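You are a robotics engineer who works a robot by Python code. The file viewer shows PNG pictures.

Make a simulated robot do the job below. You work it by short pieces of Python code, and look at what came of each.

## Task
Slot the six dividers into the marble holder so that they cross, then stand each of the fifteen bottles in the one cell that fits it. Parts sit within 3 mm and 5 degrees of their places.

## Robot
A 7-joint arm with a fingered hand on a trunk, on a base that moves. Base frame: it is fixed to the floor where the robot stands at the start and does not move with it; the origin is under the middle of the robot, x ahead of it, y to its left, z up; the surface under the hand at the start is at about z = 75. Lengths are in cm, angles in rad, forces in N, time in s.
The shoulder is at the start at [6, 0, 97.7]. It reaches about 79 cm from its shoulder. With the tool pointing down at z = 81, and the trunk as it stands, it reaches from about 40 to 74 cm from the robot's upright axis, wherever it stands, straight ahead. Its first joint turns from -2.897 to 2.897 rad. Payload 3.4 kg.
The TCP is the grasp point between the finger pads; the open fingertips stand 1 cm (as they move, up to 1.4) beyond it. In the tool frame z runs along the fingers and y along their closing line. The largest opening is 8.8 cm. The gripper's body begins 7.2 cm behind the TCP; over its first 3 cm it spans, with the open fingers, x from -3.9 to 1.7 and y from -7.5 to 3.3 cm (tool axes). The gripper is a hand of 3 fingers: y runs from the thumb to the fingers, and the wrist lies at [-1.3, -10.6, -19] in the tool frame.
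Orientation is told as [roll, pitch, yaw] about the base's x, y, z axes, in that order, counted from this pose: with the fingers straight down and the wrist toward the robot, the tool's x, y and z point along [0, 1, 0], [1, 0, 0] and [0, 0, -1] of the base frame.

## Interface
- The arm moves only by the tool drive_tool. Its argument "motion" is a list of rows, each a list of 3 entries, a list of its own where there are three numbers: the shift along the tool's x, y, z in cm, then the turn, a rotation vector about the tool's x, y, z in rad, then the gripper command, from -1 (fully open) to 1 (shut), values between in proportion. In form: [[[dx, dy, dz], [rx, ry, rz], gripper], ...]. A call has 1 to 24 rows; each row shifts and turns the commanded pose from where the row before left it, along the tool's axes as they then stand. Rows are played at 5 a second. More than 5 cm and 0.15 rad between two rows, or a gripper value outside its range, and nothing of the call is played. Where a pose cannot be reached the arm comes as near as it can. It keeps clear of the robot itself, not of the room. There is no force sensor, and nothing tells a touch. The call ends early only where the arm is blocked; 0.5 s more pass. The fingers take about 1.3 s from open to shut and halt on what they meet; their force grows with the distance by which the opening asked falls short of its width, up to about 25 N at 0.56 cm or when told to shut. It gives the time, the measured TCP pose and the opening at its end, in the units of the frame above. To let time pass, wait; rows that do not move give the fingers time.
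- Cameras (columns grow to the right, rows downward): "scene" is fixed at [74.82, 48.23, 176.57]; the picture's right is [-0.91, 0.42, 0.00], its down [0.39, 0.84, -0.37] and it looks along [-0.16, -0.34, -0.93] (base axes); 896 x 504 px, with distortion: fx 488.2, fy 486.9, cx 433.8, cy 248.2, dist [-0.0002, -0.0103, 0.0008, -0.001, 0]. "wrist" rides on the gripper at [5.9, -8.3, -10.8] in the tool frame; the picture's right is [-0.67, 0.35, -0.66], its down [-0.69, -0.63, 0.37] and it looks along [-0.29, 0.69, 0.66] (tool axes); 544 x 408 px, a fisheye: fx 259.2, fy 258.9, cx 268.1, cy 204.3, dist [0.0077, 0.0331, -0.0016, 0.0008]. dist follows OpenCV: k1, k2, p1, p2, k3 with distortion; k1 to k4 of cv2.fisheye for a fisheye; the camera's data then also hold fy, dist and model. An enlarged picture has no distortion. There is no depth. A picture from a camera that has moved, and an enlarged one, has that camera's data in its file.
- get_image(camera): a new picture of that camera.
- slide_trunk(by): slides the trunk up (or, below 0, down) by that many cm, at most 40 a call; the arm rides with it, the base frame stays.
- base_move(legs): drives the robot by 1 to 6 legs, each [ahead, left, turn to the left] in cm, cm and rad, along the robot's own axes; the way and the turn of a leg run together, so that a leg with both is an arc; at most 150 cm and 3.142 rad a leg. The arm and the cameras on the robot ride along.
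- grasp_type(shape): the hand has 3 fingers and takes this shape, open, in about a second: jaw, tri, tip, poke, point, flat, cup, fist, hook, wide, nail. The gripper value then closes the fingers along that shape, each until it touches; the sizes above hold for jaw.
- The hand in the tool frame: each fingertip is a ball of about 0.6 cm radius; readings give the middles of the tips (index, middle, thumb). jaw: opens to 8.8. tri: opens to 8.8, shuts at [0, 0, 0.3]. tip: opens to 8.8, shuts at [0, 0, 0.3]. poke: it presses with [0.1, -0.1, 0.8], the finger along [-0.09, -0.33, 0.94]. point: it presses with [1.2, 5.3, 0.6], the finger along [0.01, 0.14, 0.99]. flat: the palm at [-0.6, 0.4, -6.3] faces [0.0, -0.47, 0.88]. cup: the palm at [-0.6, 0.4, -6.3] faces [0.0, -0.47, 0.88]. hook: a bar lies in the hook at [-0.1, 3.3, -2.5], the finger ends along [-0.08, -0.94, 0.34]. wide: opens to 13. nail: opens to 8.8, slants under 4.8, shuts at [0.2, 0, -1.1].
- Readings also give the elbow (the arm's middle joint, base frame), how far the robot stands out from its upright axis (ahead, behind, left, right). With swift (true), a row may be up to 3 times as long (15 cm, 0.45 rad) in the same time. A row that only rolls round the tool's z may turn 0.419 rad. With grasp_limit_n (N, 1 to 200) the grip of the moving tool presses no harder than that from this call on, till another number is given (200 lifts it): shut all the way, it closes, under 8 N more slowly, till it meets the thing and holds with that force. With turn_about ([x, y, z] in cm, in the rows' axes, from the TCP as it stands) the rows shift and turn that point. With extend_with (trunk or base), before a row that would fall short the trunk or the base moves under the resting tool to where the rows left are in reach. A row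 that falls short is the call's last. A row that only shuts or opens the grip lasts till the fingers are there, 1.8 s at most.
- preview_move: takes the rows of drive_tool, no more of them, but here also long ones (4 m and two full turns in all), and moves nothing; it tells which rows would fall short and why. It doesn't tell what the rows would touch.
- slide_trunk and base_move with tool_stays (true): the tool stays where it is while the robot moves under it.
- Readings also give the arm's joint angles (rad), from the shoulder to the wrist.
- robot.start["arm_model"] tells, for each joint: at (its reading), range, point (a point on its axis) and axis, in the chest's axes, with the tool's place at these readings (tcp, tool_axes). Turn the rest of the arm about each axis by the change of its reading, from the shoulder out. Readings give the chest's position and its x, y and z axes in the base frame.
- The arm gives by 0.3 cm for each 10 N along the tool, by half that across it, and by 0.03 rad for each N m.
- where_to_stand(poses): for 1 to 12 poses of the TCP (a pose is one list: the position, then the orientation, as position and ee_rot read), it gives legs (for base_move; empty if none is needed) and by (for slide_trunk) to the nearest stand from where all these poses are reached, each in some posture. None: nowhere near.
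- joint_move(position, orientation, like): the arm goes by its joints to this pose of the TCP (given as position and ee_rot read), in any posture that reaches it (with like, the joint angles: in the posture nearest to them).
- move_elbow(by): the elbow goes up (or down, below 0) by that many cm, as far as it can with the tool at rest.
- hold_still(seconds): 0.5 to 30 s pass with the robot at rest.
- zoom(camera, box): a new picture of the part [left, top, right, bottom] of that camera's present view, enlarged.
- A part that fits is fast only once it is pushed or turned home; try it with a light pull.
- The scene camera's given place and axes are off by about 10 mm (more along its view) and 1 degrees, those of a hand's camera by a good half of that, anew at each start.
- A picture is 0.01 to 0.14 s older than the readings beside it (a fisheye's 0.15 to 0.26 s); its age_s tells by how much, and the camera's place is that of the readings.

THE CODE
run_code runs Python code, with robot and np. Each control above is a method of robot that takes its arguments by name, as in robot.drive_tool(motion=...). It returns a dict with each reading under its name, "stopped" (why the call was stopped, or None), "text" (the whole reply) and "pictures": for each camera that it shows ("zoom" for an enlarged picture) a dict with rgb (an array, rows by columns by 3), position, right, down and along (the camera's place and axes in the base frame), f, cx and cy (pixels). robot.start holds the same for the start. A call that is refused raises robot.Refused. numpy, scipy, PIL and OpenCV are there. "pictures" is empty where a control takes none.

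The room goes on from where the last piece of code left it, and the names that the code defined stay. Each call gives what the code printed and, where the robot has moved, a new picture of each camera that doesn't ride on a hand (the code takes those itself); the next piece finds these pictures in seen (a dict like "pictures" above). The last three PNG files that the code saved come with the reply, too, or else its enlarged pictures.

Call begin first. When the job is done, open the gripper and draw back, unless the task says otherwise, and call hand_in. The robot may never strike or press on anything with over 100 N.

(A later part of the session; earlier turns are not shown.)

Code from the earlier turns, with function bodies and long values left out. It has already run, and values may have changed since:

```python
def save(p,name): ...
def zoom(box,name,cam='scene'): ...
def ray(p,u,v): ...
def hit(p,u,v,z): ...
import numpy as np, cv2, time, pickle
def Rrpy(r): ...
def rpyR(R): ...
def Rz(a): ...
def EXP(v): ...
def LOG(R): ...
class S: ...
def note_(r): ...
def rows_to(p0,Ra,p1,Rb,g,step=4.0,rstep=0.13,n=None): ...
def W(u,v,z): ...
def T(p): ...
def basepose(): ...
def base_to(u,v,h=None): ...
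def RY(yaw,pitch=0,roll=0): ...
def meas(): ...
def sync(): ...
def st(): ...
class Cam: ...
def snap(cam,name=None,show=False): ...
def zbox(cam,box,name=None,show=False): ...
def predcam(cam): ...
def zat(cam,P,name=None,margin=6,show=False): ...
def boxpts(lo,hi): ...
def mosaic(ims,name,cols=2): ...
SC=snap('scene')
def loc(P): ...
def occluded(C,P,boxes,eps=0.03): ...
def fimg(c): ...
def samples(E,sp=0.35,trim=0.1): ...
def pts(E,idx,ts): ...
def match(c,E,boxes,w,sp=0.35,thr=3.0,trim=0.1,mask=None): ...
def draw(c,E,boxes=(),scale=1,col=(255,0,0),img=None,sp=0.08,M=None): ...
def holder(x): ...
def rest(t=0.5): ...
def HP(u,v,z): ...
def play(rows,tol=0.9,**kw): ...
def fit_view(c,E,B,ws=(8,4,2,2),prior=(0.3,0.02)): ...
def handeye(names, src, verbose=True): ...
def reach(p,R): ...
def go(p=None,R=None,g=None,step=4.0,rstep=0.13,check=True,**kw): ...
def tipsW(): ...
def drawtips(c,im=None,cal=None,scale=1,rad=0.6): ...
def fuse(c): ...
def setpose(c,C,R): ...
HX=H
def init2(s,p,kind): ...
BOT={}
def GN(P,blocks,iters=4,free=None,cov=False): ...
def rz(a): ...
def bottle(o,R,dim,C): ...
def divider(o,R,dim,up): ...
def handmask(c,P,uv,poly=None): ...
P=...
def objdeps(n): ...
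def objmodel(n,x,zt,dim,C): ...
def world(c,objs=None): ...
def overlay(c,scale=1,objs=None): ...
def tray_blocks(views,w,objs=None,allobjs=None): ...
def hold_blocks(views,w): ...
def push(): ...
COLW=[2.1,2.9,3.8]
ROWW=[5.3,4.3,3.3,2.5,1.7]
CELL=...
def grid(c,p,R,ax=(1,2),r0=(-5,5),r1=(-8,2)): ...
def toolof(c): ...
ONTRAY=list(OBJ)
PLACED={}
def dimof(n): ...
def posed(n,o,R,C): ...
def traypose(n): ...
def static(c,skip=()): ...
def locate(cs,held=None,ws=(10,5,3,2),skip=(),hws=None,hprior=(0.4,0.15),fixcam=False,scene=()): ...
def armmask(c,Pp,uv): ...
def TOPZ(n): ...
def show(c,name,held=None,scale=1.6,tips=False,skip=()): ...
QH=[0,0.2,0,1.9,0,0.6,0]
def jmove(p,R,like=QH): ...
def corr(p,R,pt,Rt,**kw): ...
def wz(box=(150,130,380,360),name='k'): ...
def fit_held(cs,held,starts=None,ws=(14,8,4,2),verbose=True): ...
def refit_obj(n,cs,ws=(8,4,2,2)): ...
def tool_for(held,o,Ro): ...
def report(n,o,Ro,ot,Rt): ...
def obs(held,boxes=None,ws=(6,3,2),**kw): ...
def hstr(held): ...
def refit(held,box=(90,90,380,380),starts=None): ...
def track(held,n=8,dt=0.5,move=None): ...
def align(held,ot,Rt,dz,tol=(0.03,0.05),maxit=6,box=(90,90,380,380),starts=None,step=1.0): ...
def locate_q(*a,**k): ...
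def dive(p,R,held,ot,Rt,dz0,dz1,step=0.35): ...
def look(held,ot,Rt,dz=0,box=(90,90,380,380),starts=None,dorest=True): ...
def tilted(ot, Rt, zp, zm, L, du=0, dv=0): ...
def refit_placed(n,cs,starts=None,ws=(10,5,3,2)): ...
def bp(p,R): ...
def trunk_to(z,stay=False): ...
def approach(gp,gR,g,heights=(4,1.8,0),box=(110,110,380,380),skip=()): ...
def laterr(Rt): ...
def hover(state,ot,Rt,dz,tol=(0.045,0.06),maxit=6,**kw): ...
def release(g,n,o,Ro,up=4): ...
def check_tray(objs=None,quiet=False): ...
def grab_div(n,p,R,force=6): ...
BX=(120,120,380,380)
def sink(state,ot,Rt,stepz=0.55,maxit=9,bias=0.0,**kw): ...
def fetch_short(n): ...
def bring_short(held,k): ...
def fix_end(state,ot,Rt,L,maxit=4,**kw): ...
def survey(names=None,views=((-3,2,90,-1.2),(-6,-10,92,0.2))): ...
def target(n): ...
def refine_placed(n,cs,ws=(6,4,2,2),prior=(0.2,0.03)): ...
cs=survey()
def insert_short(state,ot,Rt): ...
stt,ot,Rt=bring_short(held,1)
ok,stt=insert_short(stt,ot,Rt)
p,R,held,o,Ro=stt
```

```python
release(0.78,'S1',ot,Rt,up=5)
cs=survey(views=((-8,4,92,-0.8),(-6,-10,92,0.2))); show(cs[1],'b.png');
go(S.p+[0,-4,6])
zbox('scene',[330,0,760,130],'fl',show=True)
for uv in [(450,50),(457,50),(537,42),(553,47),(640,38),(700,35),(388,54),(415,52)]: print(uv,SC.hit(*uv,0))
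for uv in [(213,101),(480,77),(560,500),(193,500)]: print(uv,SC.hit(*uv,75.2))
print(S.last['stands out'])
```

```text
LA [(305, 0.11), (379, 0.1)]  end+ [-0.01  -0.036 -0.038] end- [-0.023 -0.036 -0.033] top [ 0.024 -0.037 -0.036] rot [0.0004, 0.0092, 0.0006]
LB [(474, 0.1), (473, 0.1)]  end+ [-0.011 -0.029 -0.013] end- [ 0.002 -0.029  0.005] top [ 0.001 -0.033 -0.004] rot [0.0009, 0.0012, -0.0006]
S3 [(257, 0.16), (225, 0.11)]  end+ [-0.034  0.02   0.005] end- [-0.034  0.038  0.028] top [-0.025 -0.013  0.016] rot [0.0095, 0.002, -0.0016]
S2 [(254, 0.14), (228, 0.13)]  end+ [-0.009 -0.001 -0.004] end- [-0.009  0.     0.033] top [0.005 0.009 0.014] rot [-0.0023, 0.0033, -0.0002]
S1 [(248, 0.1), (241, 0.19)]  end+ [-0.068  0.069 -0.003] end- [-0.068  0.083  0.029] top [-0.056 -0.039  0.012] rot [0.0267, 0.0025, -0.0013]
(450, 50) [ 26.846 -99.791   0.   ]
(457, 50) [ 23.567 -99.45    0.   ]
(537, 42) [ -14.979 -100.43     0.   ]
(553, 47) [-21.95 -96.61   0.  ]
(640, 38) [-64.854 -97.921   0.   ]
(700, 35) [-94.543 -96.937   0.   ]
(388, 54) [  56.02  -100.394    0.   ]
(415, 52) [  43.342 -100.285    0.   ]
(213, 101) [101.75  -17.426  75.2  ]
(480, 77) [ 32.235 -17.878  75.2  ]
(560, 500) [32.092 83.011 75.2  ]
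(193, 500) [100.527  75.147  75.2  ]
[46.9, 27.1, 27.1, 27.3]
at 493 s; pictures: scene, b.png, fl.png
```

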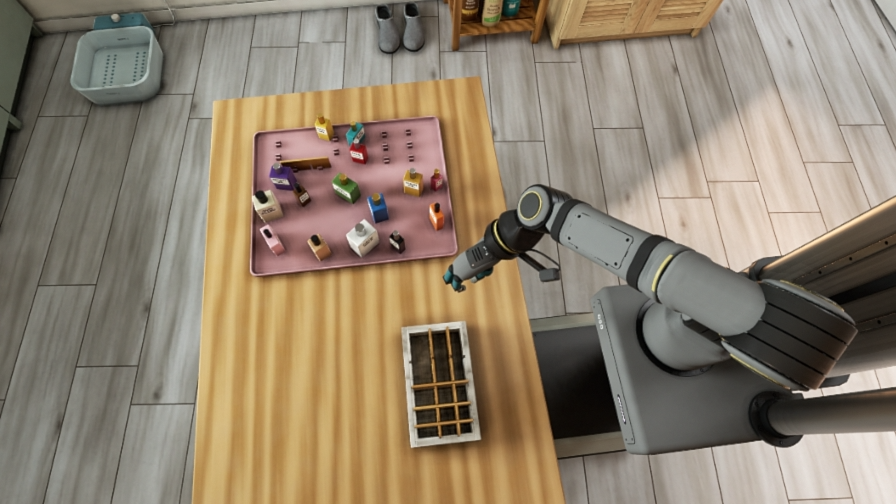

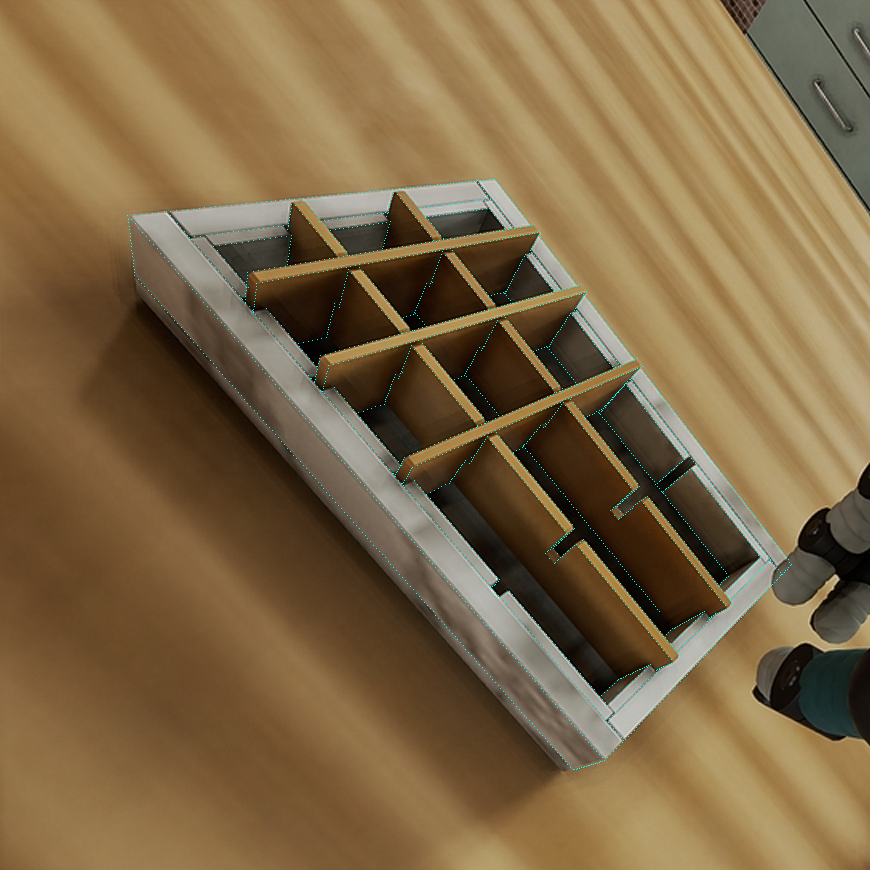

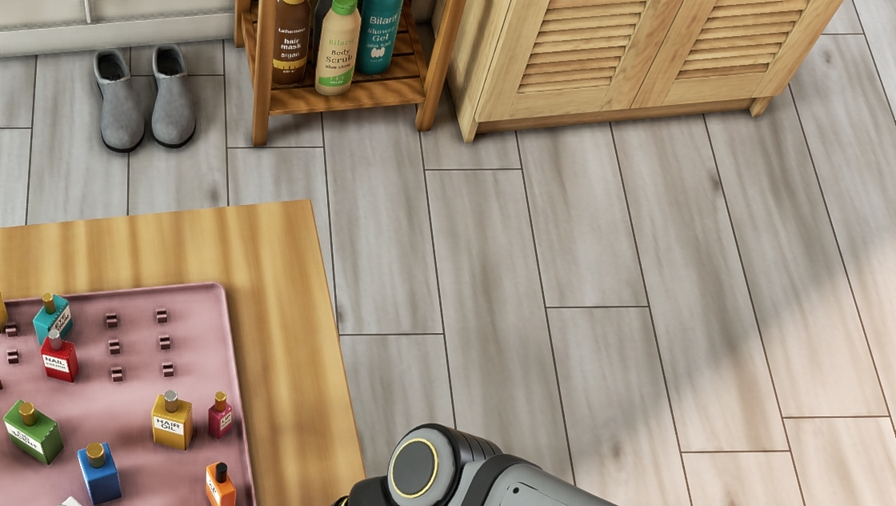

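```python
def hand_spheres(yt,yth=None):
    yth=yt if yth is None else yth; Sx=[]
    def chain(pts_):
        for a,b in zip(pts_[:-1],pts_[1:]):
            a=np.array(a,float);b=np.array(b,float); n=max(2,int(np.linalg.norm(b[:3]-a[:3])/0.5)+1)
            for t in np.linspace(0,1,n): Sx.append(a*(1-t)+b*t)
    chain([(.74,yt+.1,.85,.3),(.74,yt,.35,.63),(.75,yt+.55,-.95,.72),(.8,yt+1.2,-3.1,.78),(.9,2.4,-6.7,.85)])
    chain([(-.74,yt+.2,.85,.3),(-.74,yt,.35,.63),(-.8,yt+1.2,-.45,.72),(-.95,yt+2.2,-2.6,.78),(-1.3,2.7,-6.5,.85)])
    chain([(0,-yth-.5,.7,.3),(0,-yth,.28,.66),(0,-yth-.85,-1.45,.85),(0,-yth-1.6,-4.2,.95),(0,-2.3,-6.5,1.6),(-1,-3,-9,3.0)])
    Sx.append(np.array([5.9,-8.3,-11.5,2.5])); return np.array(Sx)
def sdf(n,o,R,X):
    L=(X-o)@R; d=dimof(n)
    def box(h,c): q=np.abs(L-c)-h; return np.linalg.norm(np.maximum(q,0),axis=1)+np.minimum(q.max(1),0)
    if n in BOT:
        q=np.c_[np.hypot(L[:,0],L[:,1])-d[3],np.abs(L[:,2]-d[2]-d[4]/2)-d[4]/2]
        return np.minimum(box(np.array([d[0],d[1],d[2]])/2,[0,0,d[2]/2]),np.linalg.norm(np.maximum(q,0),axis=1)+np.minimum(q.max(1),0))
    return box(np.array([d[0],d[1],d[2]])/2,[0,0,d[2]/2])
def clearance(p,R,yt,obst):
    Sx=hand_spheres(yt); X=p+Sx[:,:3]@R.T; X=np.concatenate([X+[0,0,dz] for dz in (0,1,2)]); r=np.tile(Sx[:,3],3)
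    out=[(float((sdf(n,o,Ro,X)-r).min()),n) for n,(o,Ro) in obst.items()]
    return min(out) if out else (9,'')
def tray_obst(skip): return {n:traypose(n) for n in ONTRAY if n!=skip}
o,Ro=traypose('S4')
for gx in (-0.85,-0.7,3.1): print(gx,clearance(o+Ro@np.array([gx,0,3.83]),RY(np.pi/2),1.25,tray_obst('S4')))
jmove((46,52,105),RY(0),like=QH)
base_to(-12,10); base_to(-12,10,np.pi/2); st()
base_to(-12,-52)
go((-6,-8,105),RY(0.3)); rest(); snap('wrist','w1',show=True)
```

```text
-0.85 (0.311715132557149, 'night')
-0.7 (0.4582421833745578, 'night')
3.1 (4.002712603653629, 'brow')
cmd [ 46.  52. 105.] [0.0, 0.0, 0.0] err [-0.028 -0.051 -0.01 ] [-0.002, 0.002, -0.003] w 1.17 q [0.09, -0.24, -0.15, 2.28, 0.24, 0.48, -0.42] base [ 3.62 57.23 -0.01] chest z 108.9
base [-11.854   9.644  -0.001]
base [-11.539   9.999   1.582]
cmd [ -6.962  51.991 105.1  ] [0.0, 0.003, 1.58] err [0. 0. 0.] [0.0, 0.0, 0.0] w 1.17 q [0.09, -0.24, -0.15, 2.28, 0.24, 0.48, -0.42] base [-11.54  10.     1.58] chest z 108.91
base [-13.511 -52.025   1.561]
at 510 s; pictures: scene, w1.png
```

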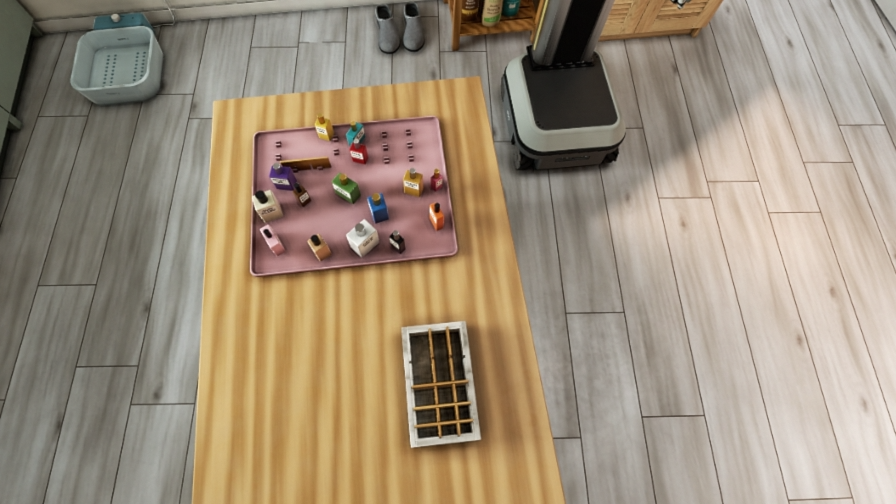

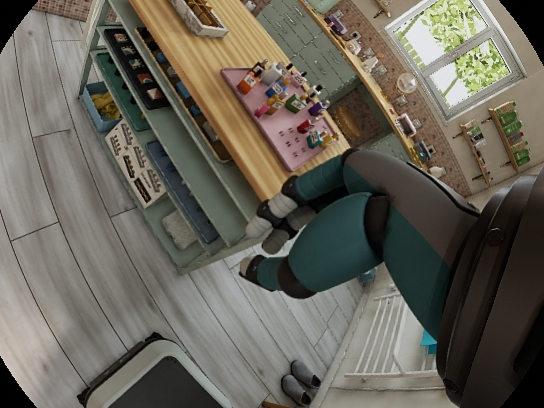

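```python
jmove((-13,-6,103),RY(np.pi/2),like=QH); print(S.last['stands out'])
base_to(30,-52,np.pi/2); rest(); snap('wrist','w1',show=True)
base_to(78,-52,np.pi/2); print(S.last['stands out'])
n='S4'; o,Ro=traypose(n); gp=o+Ro@np.array([-0.75,0,4.33-0.5]); gR=RY(P[n][2]-np.pi/2)
trunk_to(100)
jmove(gp+[0,-6,15],gR,like=QH)
c=check_tray(); show(c,'b.png',scale=1.3)
p,R=approach(gp,gR,0.74,heights=(6,4)); show(S.cs[0],'a.png',tips=True);
```

```text
cmd [-13.  -6. 103.] [0.0, 0.0, 1.571] err [-0.105 -0.031 -0.01 ] [-0.003, -0.0, 0.002] w 1.17 q [0.19, -0.08, 0.15, 2.19, 0.11, 0.38, -0.13] base [-13.51 -51.99   1.56] chest z 108.9
[50.7, 27.2, 27.2, 28.1]
base [ 29.415 -52.351   1.559]
base [ 79.542 -52.332   1.562]
[50.7, 27.2, 27.6, 26.8]
cmd [78.524 -0.238 94.332] [0.0, 0.0, 1.574] err [-0.074 -0.068 -0.012] [-0.001, -0.0, 0.002] w 1.17 q [-0.05, 0.13, -0.05, 1.95, 0.05, 0.42, -0.06] base [ 79.53 -52.34   1.56] chest z 100.0
tray doubts [('sun', 0.45, 233)]
  at [0.031 0.042 6.075] [0.001, -0.0, 0.004] loc: n 725 0 med px [0.33] d [ 0
  at [ 0.075 -0.008  3.883] [-0.001, -0.002, -0.005] loc: n 587 0 med px [0.39] d [ 0
at 525 s; pictures: scene, w1.png, b.png, a.png
```

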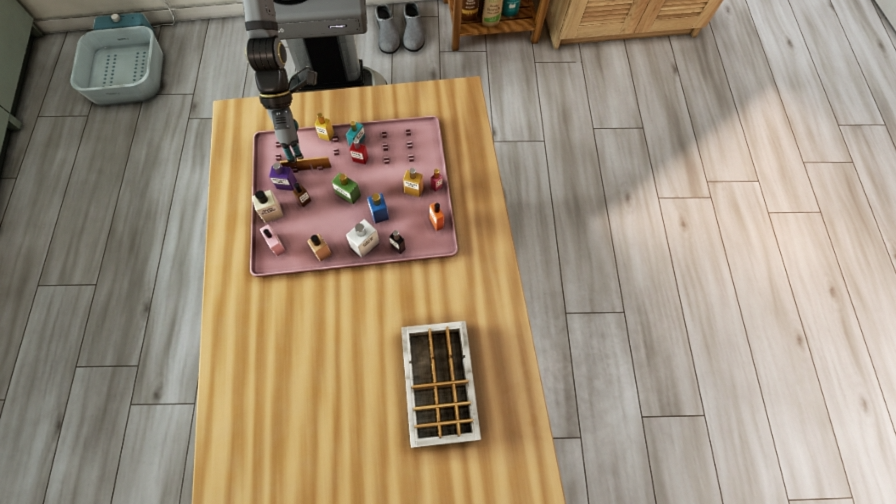

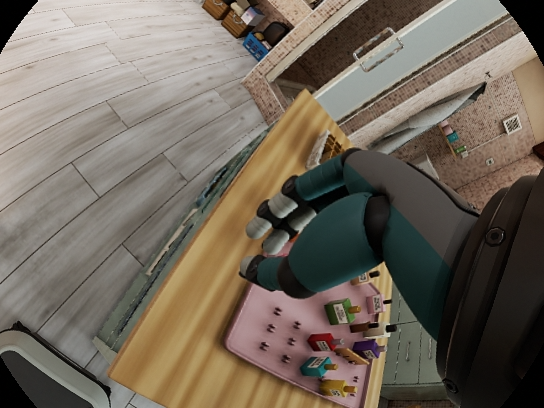

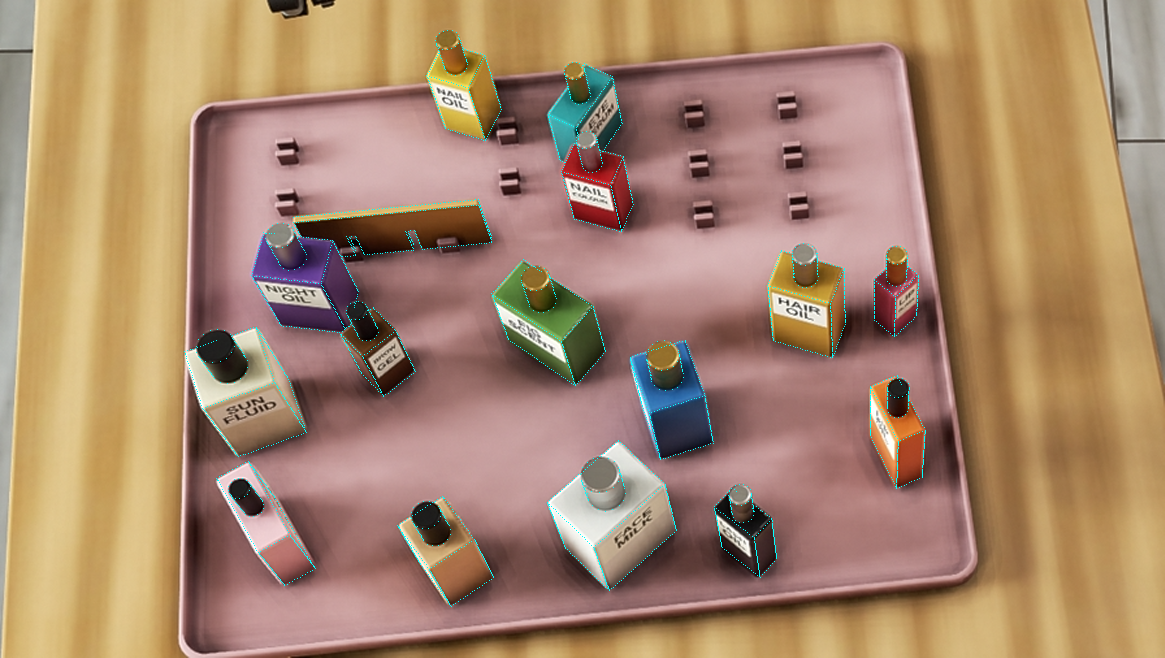

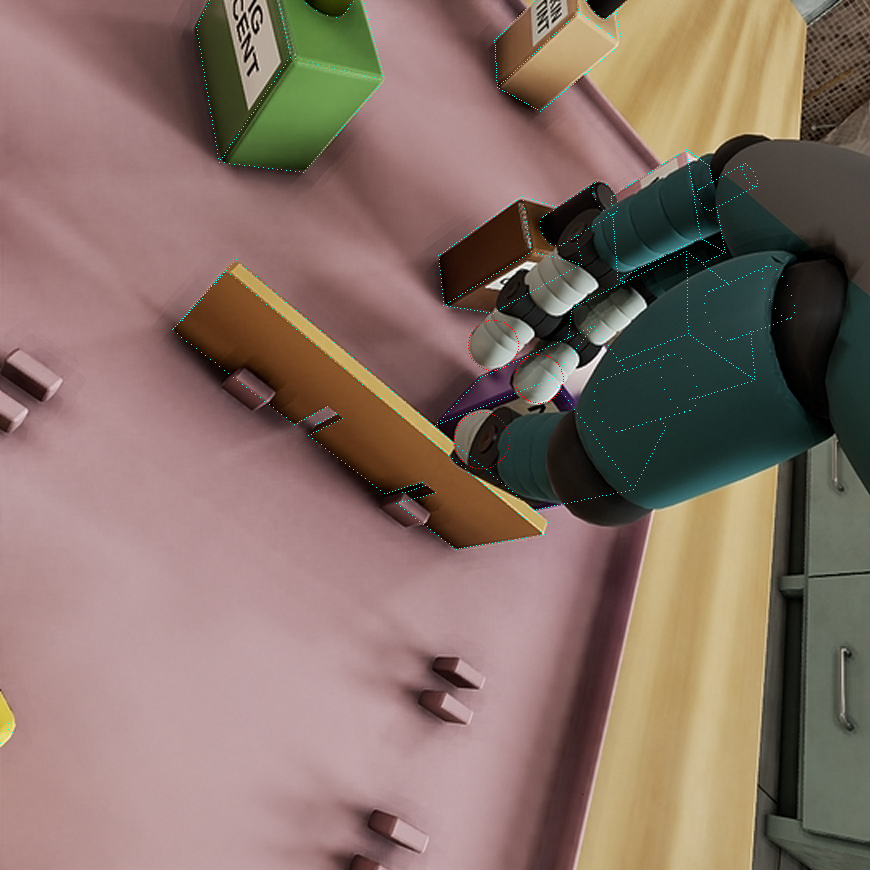

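```python
def descend(p,R,gp,gR,heights,box=(110,110,380,380),skip=()):
    for h in heights:
        corr(p,R,gp+[0,0,h],gR,step=0.8); rest(); c=zbox('wrist',box); p,R=locate_q([c],ws=(6,4,2),skip=skip); print('  at',p-gp,np.round(LOG(R@gR.T),3).tolist(),S.msg[:32]); S.cs=[c]
    return p,R
p,R=descend(p,R,gp,gR,(1.8,0.7,0))
assert abs(p-gp)[1]<0.15
held=grab_div('S4',p,R)
go(S.p+[0,-10,3],step=2)
def to_near():
    base_to(-12,-52); base_to(-12,10); base_to(-12,10,0)
def to_end(u=80):
    base_to(-12,10); base_to(-12,10,np.pi/2); base_to(-12,-52); base_to(u,-52,np.pi/2)
to_near(); st()
p,R,held,o,Ro=refit(held,box=BX,starts=[[0,0,0,0,0,z] for z in (0,-.07,.07)]); show(S.cs[0],'a.png',(held[0],o,Ro));
```

```text
at [-0.155 -0.015  1.737] [-0.0, -0.001, -0.004] loc: n 444 0 med px [0.47] d [-0
  at [-0.013 -0.048  0.749] [0.001, -0.001, 0.005] loc: n 399 0 med px [0.45] d [-0
  at [-0.008  0.043 -0.12 ] [0.002, 0.006, 0.004] loc: n 394 0 med px [0.5] d [ 0.
0.0 [[0.89, 0.33, 0.42], [-0.7, 0.44, 0.44], [0.04, -0.8, 0.33]]
loc: n 149 0 med px [0.59] d [ 0.012  0.037 -0.096 -0.001  0.003 -0.001] tool [78.589  5.78  80.955] [0.0093, -0.0004, 1.576]
scores [98, 98, 98, 98, 96, 98] h [ 0.013  0.044 -0.03   0.136 -0.023  0.11 ]
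loc: n 148 209 med px [0.28, 0.53] d [ 0.002 -0.003 -0.087 -0.001  0.002 -0.001] tool [78.584  5.74  80.967] [0.0086, -0.0002, 1.5763]
held [ 0.785 -0.488  3.646] [ 0.139  0.016 -0.105] [[0.93, 0.27, 0.42], [-0.74, 0.5, 0.31], [0.02, -0.77, 0.23]]
[77.771  5.249 77.328]
loc: n 606 0 med px [0.38] d [ 0.006  0.049  0.019 -0.001 -0.001  0.001] tool [78.493  5.793 92.052] [0.0064, -0.0001, 1.5777]
scores [126, 96, 126] h [-0.029 -0.186  0.033 -0.044 -0.045  0.01 ]
loc: n 587 246 med px [0.18, 0.37] d [ 0.005  0.049  0.021 -0.001 -0.001  0.001] tool [78.492  5.792 92.053] [0.0065, -0.0001, 1.5776]
held [ 0.935 -0.545  3.677] [ 0.097  0.064 -0.112] [[0.8, 0.43, 0.35], [-0.74, 0.59, 0.39], [0.02, -0.77, 0.23]]
[77.537  5.241 88.382]
base [-12.465 -50.978   1.549]
base [-11.483  10.344   1.538]
base [-12.187   9.924  -0.016]
cmd [35.76  10.556 94.74 ] [0.007, -0.002, -0.003] err [0. 0. 0.] [0.0, 0.0, 0.0] w 0.0 q [-0.09, -0.02, -0.1, 2.11, 0.05, 0.41, -0.06] base [-12.19   9.92  -0.02] chest z 99.89
loc: n 1016 0 med px [0.35] d [ 0.108  0.242 -0.015  0.002  0.     0.004] tool [35.932 10.807 94.722] [0.0084, -0.0018, 0.0025]
scores [80, 134, 95] h [-0.002  0.082 -0.043 -0.036  0.011 -0.105]
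loc: n 1024 260 med px [0.11, 0.32] d [ 0.117  0.237 -0.014  0.001  0.     0.005] tool [35.944 10.805 94.724] [0.0082, -0.0018, 0.0031]
held [ 0.901 -0.335  3.647] [ 0.064  0.05  -0.007] [[0.65, 0.42, 0.34], [-0.78, 0.56, 0.34], [-0.03, -0.67, 0.12]]
at 549 s; pictures: scene, a.png
```

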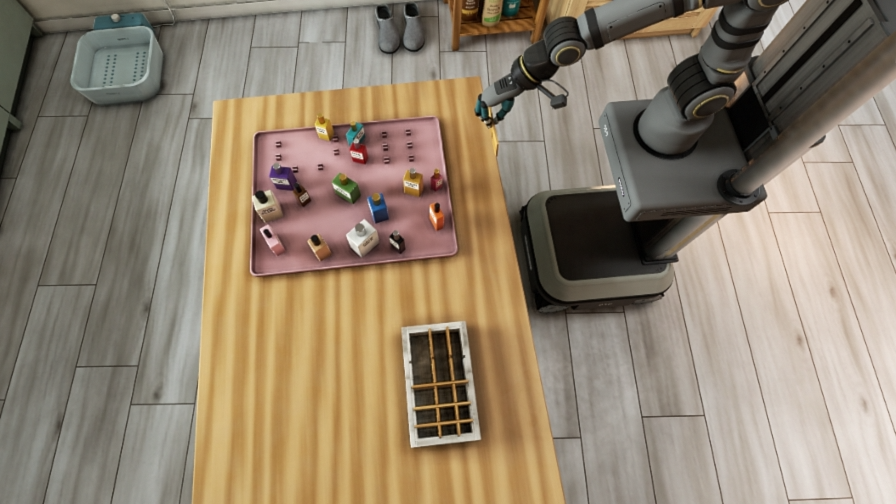

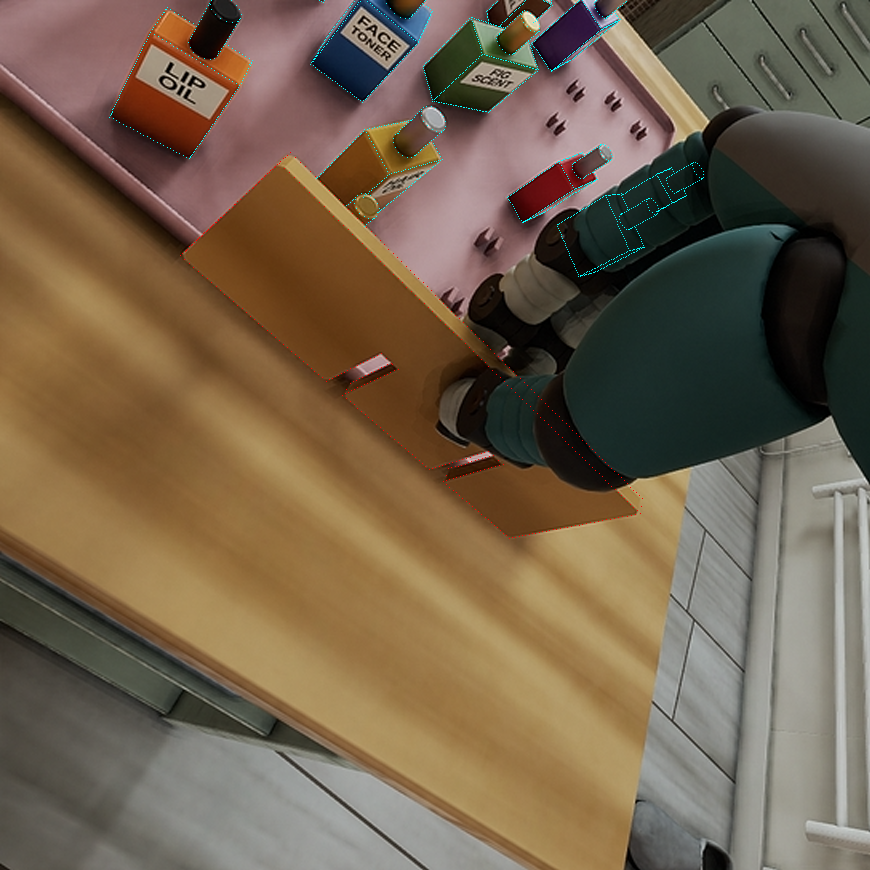

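```python
trunk_to(107)
ot,Rt=target('S4'); base_to(3,ot[1]-2,0)
pt,Rtool=tool_for(held,ot+[0,0,6],Rt)
go(pt+[0,0,6],RY(-0.7),step=2,rstep=0.1); go(pt+[0,0,1],Rtool,step=2,rstep=0.1); st()
stt=look(held,ot,Rt,box=BX)
ok,stt=insert_short(stt,ot,Rt); p,R,held,o,Ro=stt; print(ok); st(); print(S.last['elbow']); show(S.cs[0],'a.png',(held[0],o,Ro));
```

```text
base [ 2.602 52.761  0.009]
cmd [51.486 54.872 86.963] [-0.05, -0.064, -1.587] err [-0.076  0.17  -0.113] [-0.004, -0.004, 0.002] w 0.0 q [-0.44, 0.74, -0.18, 1.6, -0.59, 1.18, 2.21] base [ 2.6  52.75  0.01] chest z 106.99
  end+ [-0.106  0.436  6.685] end- [-0.103  0.229  6.861] top [-0.032  0.094  6.766] rot [0.0554, 0.0157, 0.0181]
   [ 0.792 -0.473  3.719] [ 0.121  0.035 -0.024] loc: n 1073 264 med px [0.09, 0.38] d [ 0.109
  end+ [-0.051 -0.031  4.682] end- [-0.051 -0.031  4.723] top [-0.035 -0.065  4.702] rot [0.0081, 0.0036, -0.0]
   [ 0.792 -0.481  3.713] [ 0.122  0.035 -0.026] loc: n 942 266 med px [0.09, 0.41] d [ 0.075 
  end+ [-0.092 -0.019  3.32 ] end- [-0.091 -0.024  3.256] top [-0.116 -0.013  3.288] rot [-0.002, -0.0057, 0.0004]
   [ 0.792 -0.479  3.713] [ 0.123  0.035 -0.026] loc: n 900 249 med px [0.15, 0.43] d [ 0.045 
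  end+ [ 0.044 -0.027  3.103] end- [ 0.044 -0.031  3.139] top [ 0.058 -0.023  3.121] rot [-0.0013, 0.0032, 0.0003]
   [ 0.792 -0.481  3.714] [ 0.123  0.036 -0.026] loc: n 894 239 med px [0.15, 0.4] d [-0.007 -
  end+ [-0.111 -0.009  2.391] end- [-0.1   -0.041  2.884] top [ 0.087 -0.068  2.633] rot [0.0106, 0.0443, 0.0026]
   [ 0.675 -0.534  3.703] [ 0.134 -0.005 -0.031] loc: n 857 229 med px [0.2, 0.41] d [-0.001 -
  end+ [ 0.049 -0.016  2.624] end- [ 0.049 -0.037  2.763] top [ 0.103 -0.122  2.692] rot [0.0223, 0.0123, 0.0017]
   [ 0.748 -0.563  3.709] [ 0.146  0.026 -0.028] loc: n 861 232 med px [0.13, 0.45] d [ 0.056 
  end+ [ 0.045 -0.066  2.393] end- [ 0.045 -0.069  2.33 ] top [0.02  0.119 2.357] rot [-0.043, -0.0052, 0.0002]
   [ 0.846 -0.361  3.715] [ 0.08   0.046 -0.025] loc: n 821 214 med px [0.15, 0.41] d [ 0.063 
  end+ [ 0.013 -0.075  1.805] end- [ 0.013 -0.075  1.703] top [-0.027  0.009  1.753] rot [-0.0196, -0.009, -0.0001]
   [ 0.849 -0.442  3.714] [ 0.103  0.048 -0.025] loc: n 800 193 med px [0.16, 0.4] d [ 0.011 -
  end+ [0.081 0.048 1.492] end- [ 0.084 -0.137  1.352] top [0.027 0.042 1.421] rot [-0.0203, -0.0125, 0.0165]
   [ 0.818 -0.509  3.639] [ 0.102  0.05  -0.041] loc: n 801 198 med px [0.21, 0.41] d [ 0.002 
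  end+ [0.093 0.079 0.908] end- [ 0.096 -0.159  0.774] top [ 0.042 -0.008  0.84 ] rot [-0.0076, -0.012, 0.0213]
   [ 0.853 -0.58   3.619] [ 0.115  0.052 -0.046] loc: n 773 193 med px [0.24, 0.35] d [-0.018 
True
cmd [51.634 54.865 80.534] [-0.031, -0.124, -1.607] err [-0.127  0.009 -0.274] [-0.004, 0.006, 0.002] w 0.0 q [-0.47, 0.94, -0.19, 1.53, -0.61, 1.12, 2.33] base [ 2.6  52.75  0.01] chest z 106.88
[47.69, 50.84, 119.62]
at 572 s; pictures: scene, a.png
```

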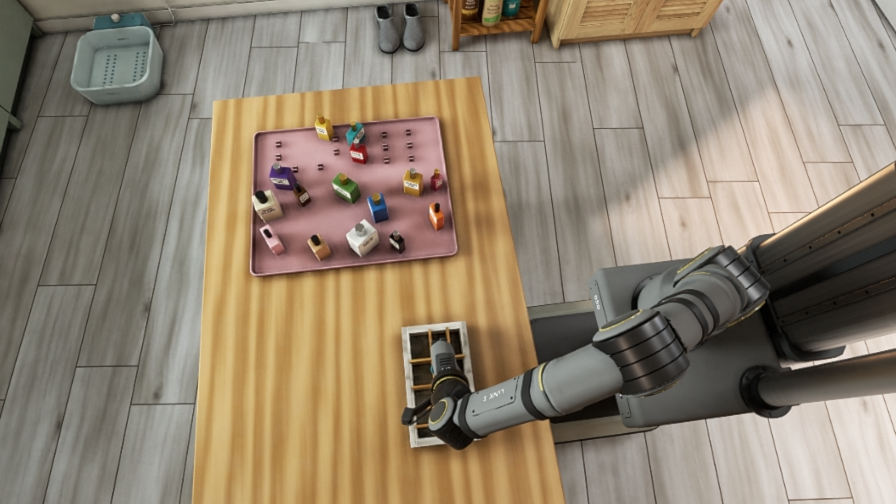

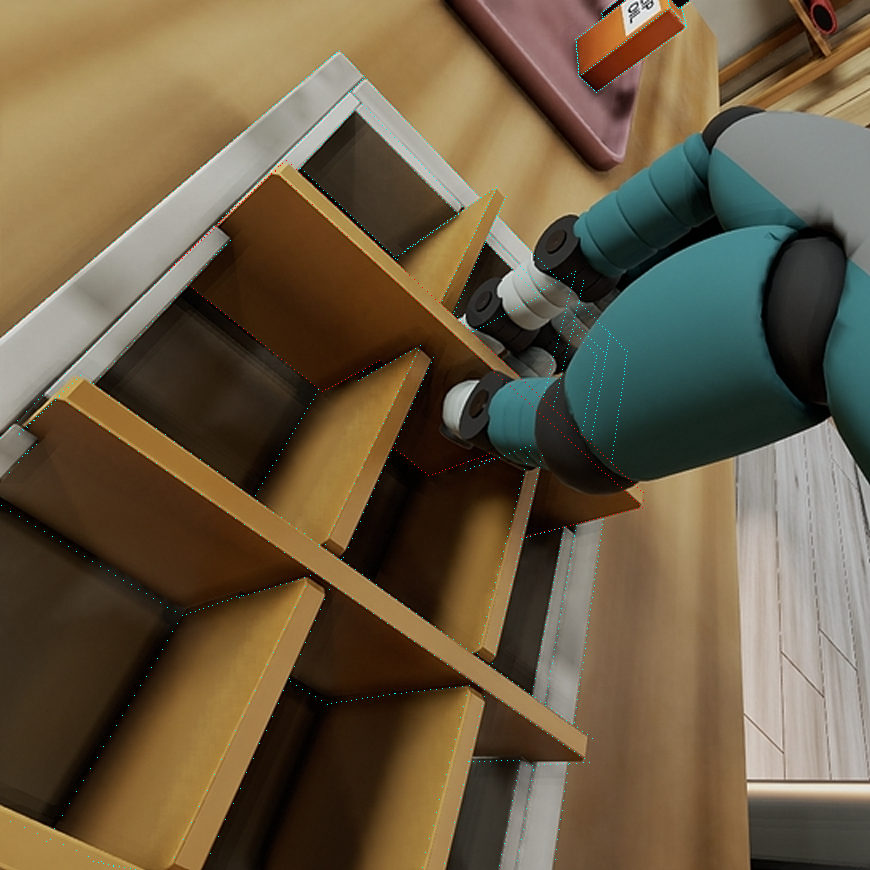

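```python
release(0.78,'S4',ot,Rt,up=5)
cs=survey(views=((-8,4,92,-0.8),(-6,-10,92,0.2))); show(cs[1],'b.png');
go(S.p+[0,-4,6])
GZ=0.6
def gz(n): d=dimof(n); return d[2]+d[4]-GZ
def ytopen(n): return dimof(n)[3]+0.62+0.35
yaws=np.radians(np.arange(-180,180,10))
CL={}
for n in BOT:
    o,_=target(n); Sx=hand_spheres(ytopen(n))
    for m in BOT:
        if m==n: continue
        om,Rm=target(m); row=[]
        for y in yaws:
            X=o+[0,0,gz(n)]+Sx[:,:3]@RY(y+HX[2]).T
            row.append(min((sdf(m,om,Rm,X+[0,0,dz])-Sx[:,3]).min() for dz in (0,1)))
        CL[n,m]=np.array(row)
order=sorted(BOT,key=lambda n:dimof(n)[2])
for i,n in enumerate(order):
    c=np.min([CL[n,m] for m in order[:i]]+[np.full(36,9.)],0); call=np.min([CL[n,m] for m in BOT if m!=n],0)
    print('%-8s h %.2f'%(n,dimof(n)[2]),''.join('%d'%np.clip(x*10,0,9) if x>0 else '-' for x in c),' all:',''.join('%d'%np.clip(x*10,0,9) if x>0 else '-' for x in call))
print('pick clearance')
for n in order:
    o,_=traypose(n); c=[clearance(o+[0,0,gz(n)],RY(y),ytopen(n)+0.2,tray_obst(n))[0] for y in yaws]
    print('%-8s'%n,''.join('%d'%np.clip(x*10,0,9) if x>0 else '-' for x in c),P[n],'turn',round(np.degrees((np.arctan2(*target(n)[1][1::-1,0])-P[n][2]+np.pi/2)%np.pi-np.pi/2)))
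```

```text
LA [(329, 0.15), (433, 0.11)]  end+ [-0.006  0.02  -0.018] end- [-0.003  0.02  -0.005] top [ 0.006  0.017 -0.012] rot [0.0007, 0.0023, -0.0001]
LB [(413, 0.1), (457, 0.11)]  end+ [-0.     0.048  0.   ] end- [0.015 0.048 0.003] top [0.012 0.048 0.001] rot [0.0001, 0.0011, -0.0007]
S3 [(258, 0.14), (229, 0.1)]  end+ [-0.029  0.012  0.008] end- [-0.029  0.014  0.026] top [-0.022 -0.004  0.017] rot [0.0039, 0.0016, -0.0002]
S2 [(254, 0.14), (230, 0.12)]  end+ [-0.023 -0.016  0.001] end- [-0.023 -0.03   0.027] top [-0.013  0.002  0.014] rot [-0.0057, 0.0024, 0.0012]
S1 [(242, 0.1), (248, 0.16)]  end+ [-0.045  0.023 -0.005] end- [-0.045  0.028  0.019] top [-0.035  0.023  0.007] rot [0.0006, 0.0021, -0.0005]
S4 [(187, 0.09), (257, 0.13)]  end+ [-0.01   0.01  -0.004] end- [-0.01  -0.012  0.024] top [0.    0.004 0.01 ] rot [-0.0011, 0.0025, 0.002]
gloss    h 4.93 999999999999999999999999999999999999  all: ----1-------------------------031---
eye      h 4.96 999999999999999999999999999999999999  all: -----1367420-------------0220021----
brow     h 5.14 9999841-----14899999741---------1479  all: ---1331------1------------------11--
rose     h 5.15 999999999999999999999999999999999999  all: ---04579986431---------13468997540--
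nailcol  h 5.31 999999742123589999999974212----16999  all: ---04464212321---------2212----140--
fig      h 5.62 ----0489999999741---1479999999841---  all: ----0379985310----------135745731---
nailoil  h 5.63 ----04457999998420-02489999999741---  all: ----01--------------------------1---
tint     h 5.84 ----04520-0259741---1463100----11---  all: ----04520---0330------13100----11---
night    h 6.03 0---14897678999631-136997661--142001  all: ----14897676432--------34661--1420--
lash     h 6.03 1--00---------03522257730-----033223  all: 1--00---------0212----330-----033223
toner    h 6.33 ----38999999999853335899999999996332  all: ----363------26853335651-------15332
sun      h 6.54 ----38964346999853235897533----45212  all: ----38764312589853235897533----45212
lipoil   h 6.54 20-158899999999998789999999999999876  all: 20-10---------0367789863-------36876
hair     h 6.70 433441--------379989741---------1477  all: 433441--------379989741---------1477
milk     h 6.71 210259999999999975457999999533697545  all: 210259999999999975457999999533697545
pick clearance
gloss    4469999999999974343--026999999999975 [47.64  14.009  0.71 ] turn -41
eye      999999999999999999999999999964699999 [65.606 -0.872  0.966] turn 34
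brow     999999999999999999999999999999999999 [78.781 14.42   0.653] turn 52
rose     999999999999999999999999999999999999 [85.297 24.879 -1.113] turn -27
nailcol  999999999998999999999999999999999999 [65.109  4.418 -0.409] turn -67
fig      999999999999999999999999999999999999 [68.508 13.693 -0.745] turn -48
nailoil  999999999999999999999999999999999999 [73.052 -3.431 -0.44 ] turn 25
tint     999999999999999999999999999999999999 [75.009 27.897 -1.032] turn -31
night    999999999999999999999999999999999999 [82.917  9.519 -0.237] turn -77
lash     999999999999999999999999999999999999 [57.967 28.657 -0.798] turn 45
toner    999999999999999999999999999999999999 [61.544 19.843 -1.342] turn 76
sun      999999999999999999999999999999999999 [86.304 16.663  0.282] turn 73
lipoil   999999999999999999999999999999999999 [48.684 23.396 -1.254] turn 71
hair     999999999999999999999999999999999999 [53.029 14.439 -0.422] turn 24
milk     999999999999999999999999999999999999 [65.393 26.948  0.681] turn 50
at 584 s; pictures: scene, b.png
```

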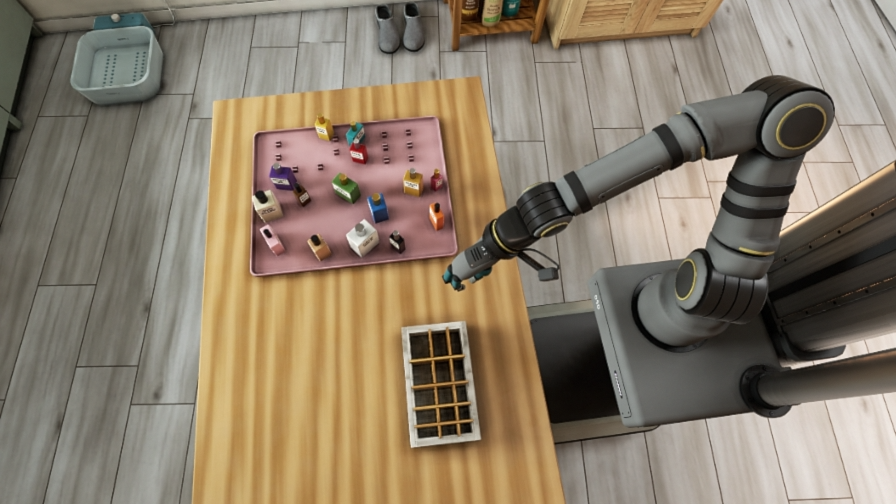

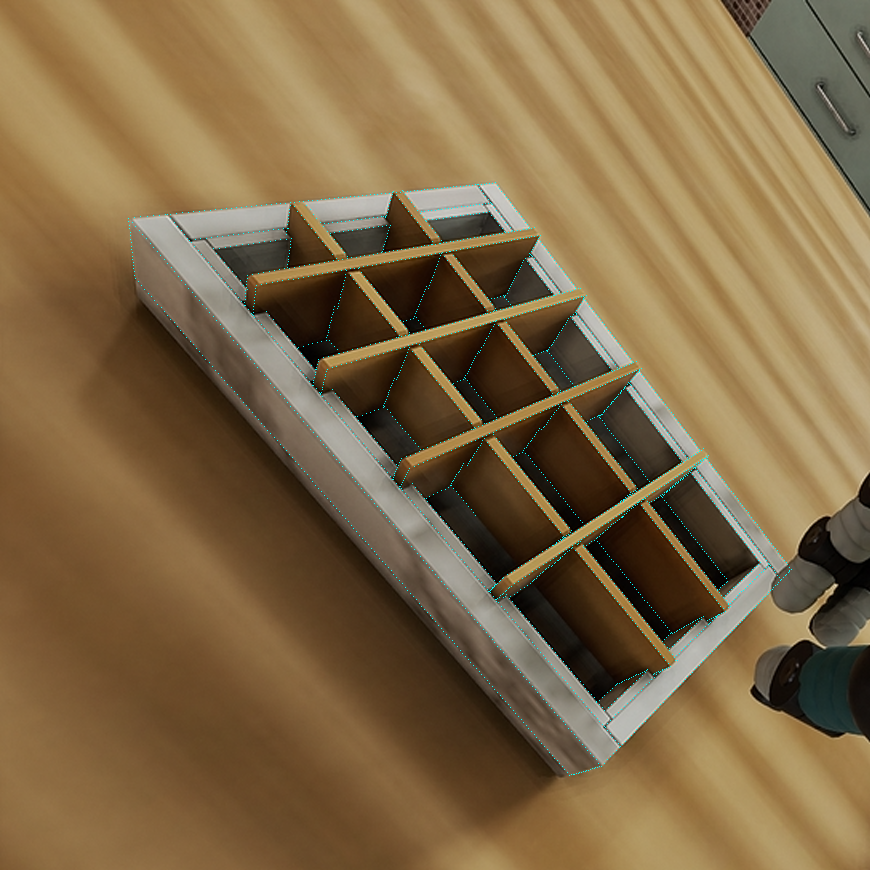

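```python
NB=list(BOT); wrap=lambda a:(a+np.pi)%(2*np.pi)-np.pi
END=['night','brow','sun','rose']
def turn(n): return (np.arctan2(*target(n)[1][1::-1,0])-P[n][2]+np.pi/2)%np.pi-np.pi/2
OPT={}
for n in NB:
    ok=np.zeros(36,bool); pk=np.zeros(36); o,_=traypose(n)
    for i,y in enumerate(yaws):
        if abs(y)>np.radians(121): continue
        best=None
        for k in (-1,0,1):
            yp=wrap(y+HX[2]-turn(n)+k*np.pi)
            if n in END: rel=wrap(yp-np.pi/2); d=o[1]-10.6*np.cos(rel)-(-47.5+6)
            else: rel=yp; d=o[0]-10.6*np.cos(rel)-9.3
            if d<56.2 and abs(rel)<np.radians(100) and clearance(o+[0,0,gz(n)],RY(yp),ytopen(n)+0.2,tray_obst(n))[0]>0.6:
                if best is None or abs(rel)<best[0]: best=(abs(rel),yp)
        if best: ok[i]=True; pk[i]=best[1]
    OPT[n]=(ok,pk); print('%-8s'%n,''.join('x' if a else '.' for a in ok))
N=15; CM=np.array([[CL[n,m] if n!=m else np.full(36,9.) for m in NB] for n in NB])
mins=np.full((1<<N,N,36),9.,np.float16)
for s_ in range(1,1<<N):
    b=(s_&-s_).bit_length()-1; mins[s_]=np.minimum(mins[s_&(s_-1)],CM[:,b])
okm=np.array([OPT[n][0] for n in NB])
cost=np.where(okm[None],10*np.maximum(0,0.7-mins.astype(np.float32))**2+0.08*(yaws**2)[None,None],99)
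bi=cost.argmin(2); bc=cost.min(2)
dp=np.full(1<<N,1e9); dp[0]=0; par=np.zeros(1<<N,int)
for s_ in range(1<<N):
    for j in range(N):
        if not s_>>j&1:
            t_=s_|1<<j; v_=dp[s_]+bc[s_,j]
            if v_<dp[t_]-1e-9: dp[t_]=v_; par[t_]=j
s_=(1<<N)-1; PLAN=[]
while s_:
    j=par[s_]; s_&=~(1<<j); i=bi[s_,j]; PLAN.insert(0,(NB[j],float(yaws[i]),float(OPT[NB[j]][1][i]),float(mins[s_,j,i])))
for n,y,yp,c in PLAN: print('%-8s place %4.0f pick %4.0f clear %.2f'%(n,np.degrees(y),np.degrees(yp),c),CELL[n])
```

```text
fig      ......xxxxxxxxxxxxxxx...xxxxxxx.....
hair     ......xxxxxxxxxxxxxxxxxxxxxxxxx.....
gloss    ......xxxxx........xxxxxxxxxx.......
toner    ......xxxxxxxxxxxxxxxxxxxxxxxxx.....
lipoil   ......xxxxxxxxxxxxxxxxxxxxxxxxx.....
milk     ......xxxxxxxxxxxxxxxxxxxxxxxxx.....
lash     ......xxxxxxxxxxxxxxxxxxxxxxxxx.....
tint     .............xxxxx..................
rose     ......xx...............xxx..........
sun      ......x..xxxxxxxxxxxxxxxx..xxxx.....
brow     ......xxxxxxxxxxxxxxxxxxxxxxxxx.....
night    ......xxxxxxxxxxxxxxxxxxxxxxxxx.....
nailoil  ......x..........xxxxxxxx...........
eye      ......xxxxxxxxxxxxxxxxxxxxxxxxx.....
nailcol  ......xxxxxxxxxxxxxxxxxxxxxxxxx.....
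rose     place   50 pick   76 clear 9.00 (0, 0)
fig      place  -40 pick    7 clear 0.78 (0, 1)
brow     place    0 pick  127 clear 9.00 (3, 0)
nailoil  place   40 pick   15 clear 0.81 (3, 1)
hair     place    0 pick  -24 clear 0.87 (3, 2)
gloss    place   10 pick   51 clear 0.74 (4, 0)
nailcol  place    0 pick   67 clear 1.40 (2, 0)
tint     place  -40 pick   -9 clear 0.78 (2, 1)
toner    place  -30 pick   73 clear 0.88 (2, 2)
lash     place   30 pick  -16 clear 0.74 (4, 1)
lipoil   place    0 pick  -72 clear 0.75 (4, 2)
milk     place  -20 pick  -71 clear 0.74 (0, 2)
eye      place    0 pick  -35 clear 1.58 (1, 0)
night    place  -40 pick   36 clear 0.90 (1, 1)
sun      place  -30 pick   76 clear 0.82 (1, 2)
at 584 s; pictures: none, as the robot has not moved
```

```python
def plan_from(done,verbose=True):
    s0=sum(1<<NB.index(n) for n in done); dp=np.full(1<<N,1e9); dp[s0]=0; par=np.zeros(1<<N,int)
    for s_ in range(1<<N):
        if dp[s_]>1e8: continue
        for j in range(N):
            if not s_>>j&1:
                t_=s_|1<<j; v_=dp[s_]+bc[s_,j]
                if v_<dp[t_]-1e-9: dp[t_]=v_; par[t_]=j
    s_=(1<<N)-1; PL=[]
    while s_!=s0:
        j=par[s_]; s_&=~(1<<j); i=bi[s_,j]; PL.insert(0,(NB[j],float(yaws[i]),float(OPT[NB[j]][1][i]),float(mins[s_,j,i])))
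    if verbose:
        for n,y,yp,c in PL: print('%-8s place %4.0f pick %4.0f clear %.2f'%(n,np.degrees(y),np.degrees(yp),c),CELL[n])
    return PL,dp[-1]
for n in ('gloss','hair','toner','lash','milk','eye','nailcol','fig'):
    PL,c=plan_from([n],False); print(n,round(c,2),round(min(x[3] for x in PL),2))
PLAN,_=plan_from(['gloss'])
```

```text
gloss 0.29 0.74
hair 0.61 0.74
toner 1.21 0.4
lash 1.0 0.47
milk 0.44 0.74
eye 0.29 0.74
nailcol 0.29 0.74
fig 0.49 0.74
rose     place   50 pick   76 clear 9.00 (0, 0)
fig      place  -40 pick    7 clear 0.78 (0, 1)
brow     place    0 pick  127 clear 1.35 (3, 0)
nailoil  place   40 pick   15 clear 0.81 (3, 1)
hair     place    0 pick  -24 clear 0.87 (3, 2)
nailcol  place    0 pick   67 clear 1.40 (2, 0)
tint     place  -40 pick   -9 clear 0.78 (2, 1)
toner    place  -30 pick   73 clear 0.88 (2, 2)
lash     place   30 pick  -16 clear 0.74 (4, 1)
lipoil   place    0 pick  -72 clear 0.75 (4, 2)
milk     place  -20 pick  -71 clear 0.74 (0, 2)
eye      place    0 pick  -35 clear 1.58 (1, 0)
night    place  -40 pick   36 clear 0.90 (1, 1)
sun      place  -30 pick   76 clear 0.82 (1, 2)
at 584 s; pictures: none, as the robot has not moved
```

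```python
PLAN,_=plan_from(['eye'],False); PLAN=[('eye',0.0,float(OPT['eye'][1][18]),9)]+PLAN; print([(a,round(np.degrees(b)),round(np.degrees(c))) for a,b,c,d in PLAN])
BB=(130,150,360,380)
def gfor(w): return float(1-2*(w+0.15)/8.8)
def like_for(rel): return [0.15*rel,0.5,0.1*rel,1.7,0.5*np.clip(rel*1.5,-1,1),0.6+0.35*abs(rel),-1.3*rel]
def hover_bottle(n,yp,end=False):
    o,_=traypose(n); gR=RY(yp); wr=o+gR@np.array([-1.3,-10.6,0]); rel=wrap(yp-np.pi/2) if end else yp
    if not end:
        if S.p[2]<95: go(np.r_[S.p[:2],96])
        ub=float(np.clip(wr[0]-6-42,-6,3)); base_to(ub,wr[1],0)
    gp=o+[0,0,gz(n)]-gR[:,1]*0.08
    jmove(np.r_[gp[:2]-gR[:2,1]*3,96],gR,like=like_for(rel))
    check_tray()
    go(gp+[0,0,5],gR,g=gfor(2*dimof(n)[3]+1.0),step=2); rest()
    c=zbox('wrist',(110,110,380,380)); p,R=locate_q([c],ws=(8,4,2)); print('  at',p-gp,S.msg[:32]); x=refit_obj(n,[c],ws=(4,2,2))
    if np.abs(x-P[n])[:2].max()>0.3: S.cs=[c]; raise RuntimeError('bottle is not where expected')
    p,R=descend(p,R,gp,gR,(2.2,0.0))
    if np.abs(p-gp)[:2].max()>0.13 or abs(p-gp)[2]>0.15: p,R=descend(p,R,gp,gR,(0.0,))
    return p,R
def bstr(held): 
    top=held[1]+held[2]@np.array([0,0,gz(held[0])-0.3]); return 'pinch %s axis %s yaw %.3f'%(top,-held[2][:2,2],np.arctan2(held[2][1,0],held[2][0,0]))
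def bfit(held,starts=None,box=None):
    c=zbox('wrist',box or BB); locate_q([c],ws=(5,3))
    held=fit_held([c],held,starts or [[0,0,0,0,0,z] for z in (0,-.12,.12)]+[[0,0,0,x,y,0] for x,y in ((.06,0),(-.06,0),(0,.06),(0,-.06))],ws=(12,6,3,2),verbose=False)
    out=locate_q([c],held,ws=(3,2),hprior=(0.2,0.1)); S.cs=[c]; print('  ',bstr(out[2]),'o',out[3],S.msg[:42]); return out
def grab_bottle(n,p,R,force=10):
    r=go(g=1.0,grasp_limit_n=force); r=rest(); print('  w',r['grip_width'],r['fingertips'])
    ONTRAY.remove(n); o,Ro=traypose(n); held=(n,R.T@(o-p),R.T@Ro); print('  ',bstr(held),'o',o)
    p,R,held,o,Ro=bfit(held); show(S.cs[0],'a.png',(n,o,Ro))
    go(S.p+[0,0,1.5],step=0.5); rest(); p,R,held,o,Ro=bfit(held)
    if o[2]<76.6: raise RuntimeError('not lifted')
    go(np.r_[S.p[:2],97],step=2); rest(); return bfit(held)
n,y,yp,_=PLAN[0]
p,R=hover_bottle(n,yp); st()
p,R,held,o,Ro=grab_bottle(n,p,R); show(S.cs[0],'b.png',(n,o,Ro))
for k in range(3): rest(1.5); p,R,held,o,Ro=bfit(held)
```

```text
[('eye', 0, -35), ('rose', 50, 76), ('fig', -40, 7), ('brow', 0, 127), ('nailoil', 40, 15), ('hair', 0, -24), ('gloss', 10, 51), ('nailcol', 0, 67), ('tint', -40, -9), ('toner', -30, 73), ('lash', 30, -16), ('lipoil', 0, -72), ('milk', -20, -71), ('night', -40, 36), ('sun', -30, 76)]
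base [3.598 4.764 0.021]
cmd [63.072  0.879 96.   ] [0.0, 0.0, -0.605] err [ 0.151 -0.019  0.04 ] [-0.001, 0.002, 0.002] w 0.84 q [-0.13, 0.52, -0.17, 1.59, -0.54, 0.56, 1.02] base [3.6  4.79 0.02] chest z 106.92
tray doubts [('rose', 0.6, 216), ('sun', 0.46, 229)]
  at [ 0.108 -0.056  4.955] loc: n 582 0 med px [0.48] d [ 0
eye moved [ 0.007  0.015 -0.036] n 230 med [0.45]
  at [-0.078  0.04   2.135] [-0.0, 0.003, 0.001] loc: n 496 0 med px [0.44] d [ 0
  at [-0.038 -0.039  0.035] [-0.003, -0.007, -0.0] loc: n 446 0 med px [0.42] d [ 0
cmd [65.511 -0.81  82.47 ] [0.004, -0.003, -0.607] err [ 0.004 -0.063 -0.05 ] [-0.004, -0.004, 0.002] w 2.17 q [-0.17, 0.9, -0.29, 1.48, -0.58, 0.3, 1.19] base [3.6  4.79 0.02] chest z 106.92
  w 0.23 [[0.84, 0.64, 0.43], [-0.7, 0.58, 0.3], [-0.03, -1.1, 0.28]]
   pinch [0.053 0.087 0.336] axis [-0.002 -0.007] yaw -0.000 o [65.606 -0.872 75.502]
   pinch [ 0.289 -0.47   0.068] axis [-0.079  0.161] yaw -0.014 o [65.909 -1.417 75.872] loc: n 340 162 med px [0.23, 0.56] d [ 0.0
   pinch [ 0.347 -0.584 -0.112] axis [-0.064  0.142] yaw -0.045 o [65.856 -1.073 77.464] loc: n 362 153 med px [0.31, 0.48] d [-0.0
   pinch [ 0.396 -0.681 -0.281] axis [-0.064  0.146] yaw -0.035 o [65.764 -1.049 90.79 ] loc: n 260 149 med px [0.37, 0.4] d [-0.02
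   pinch [ 0.406 -0.697 -0.306] axis [-0.065  0.147] yaw -0.034 o [65.755 -1.043 90.797] loc: n 261 150 med px [0.37, 0.39] d [-0.0
   pinch [ 0.419 -0.722 -0.344] axis [-0.067  0.148] yaw -0.033 o [65.741 -1.026 90.84 ] loc: n 261 147 med px [0.34, 0.37] d [-0.0
   pinch [ 0.419 -0.723 -0.347] axis [-0.067  0.148] yaw -0.033 o [65.741 -1.026 90.841] loc: n 260 148 med px [0.35, 0.36] d [-0.0
at 607 s; pictures: scene, a.png, b.png
```

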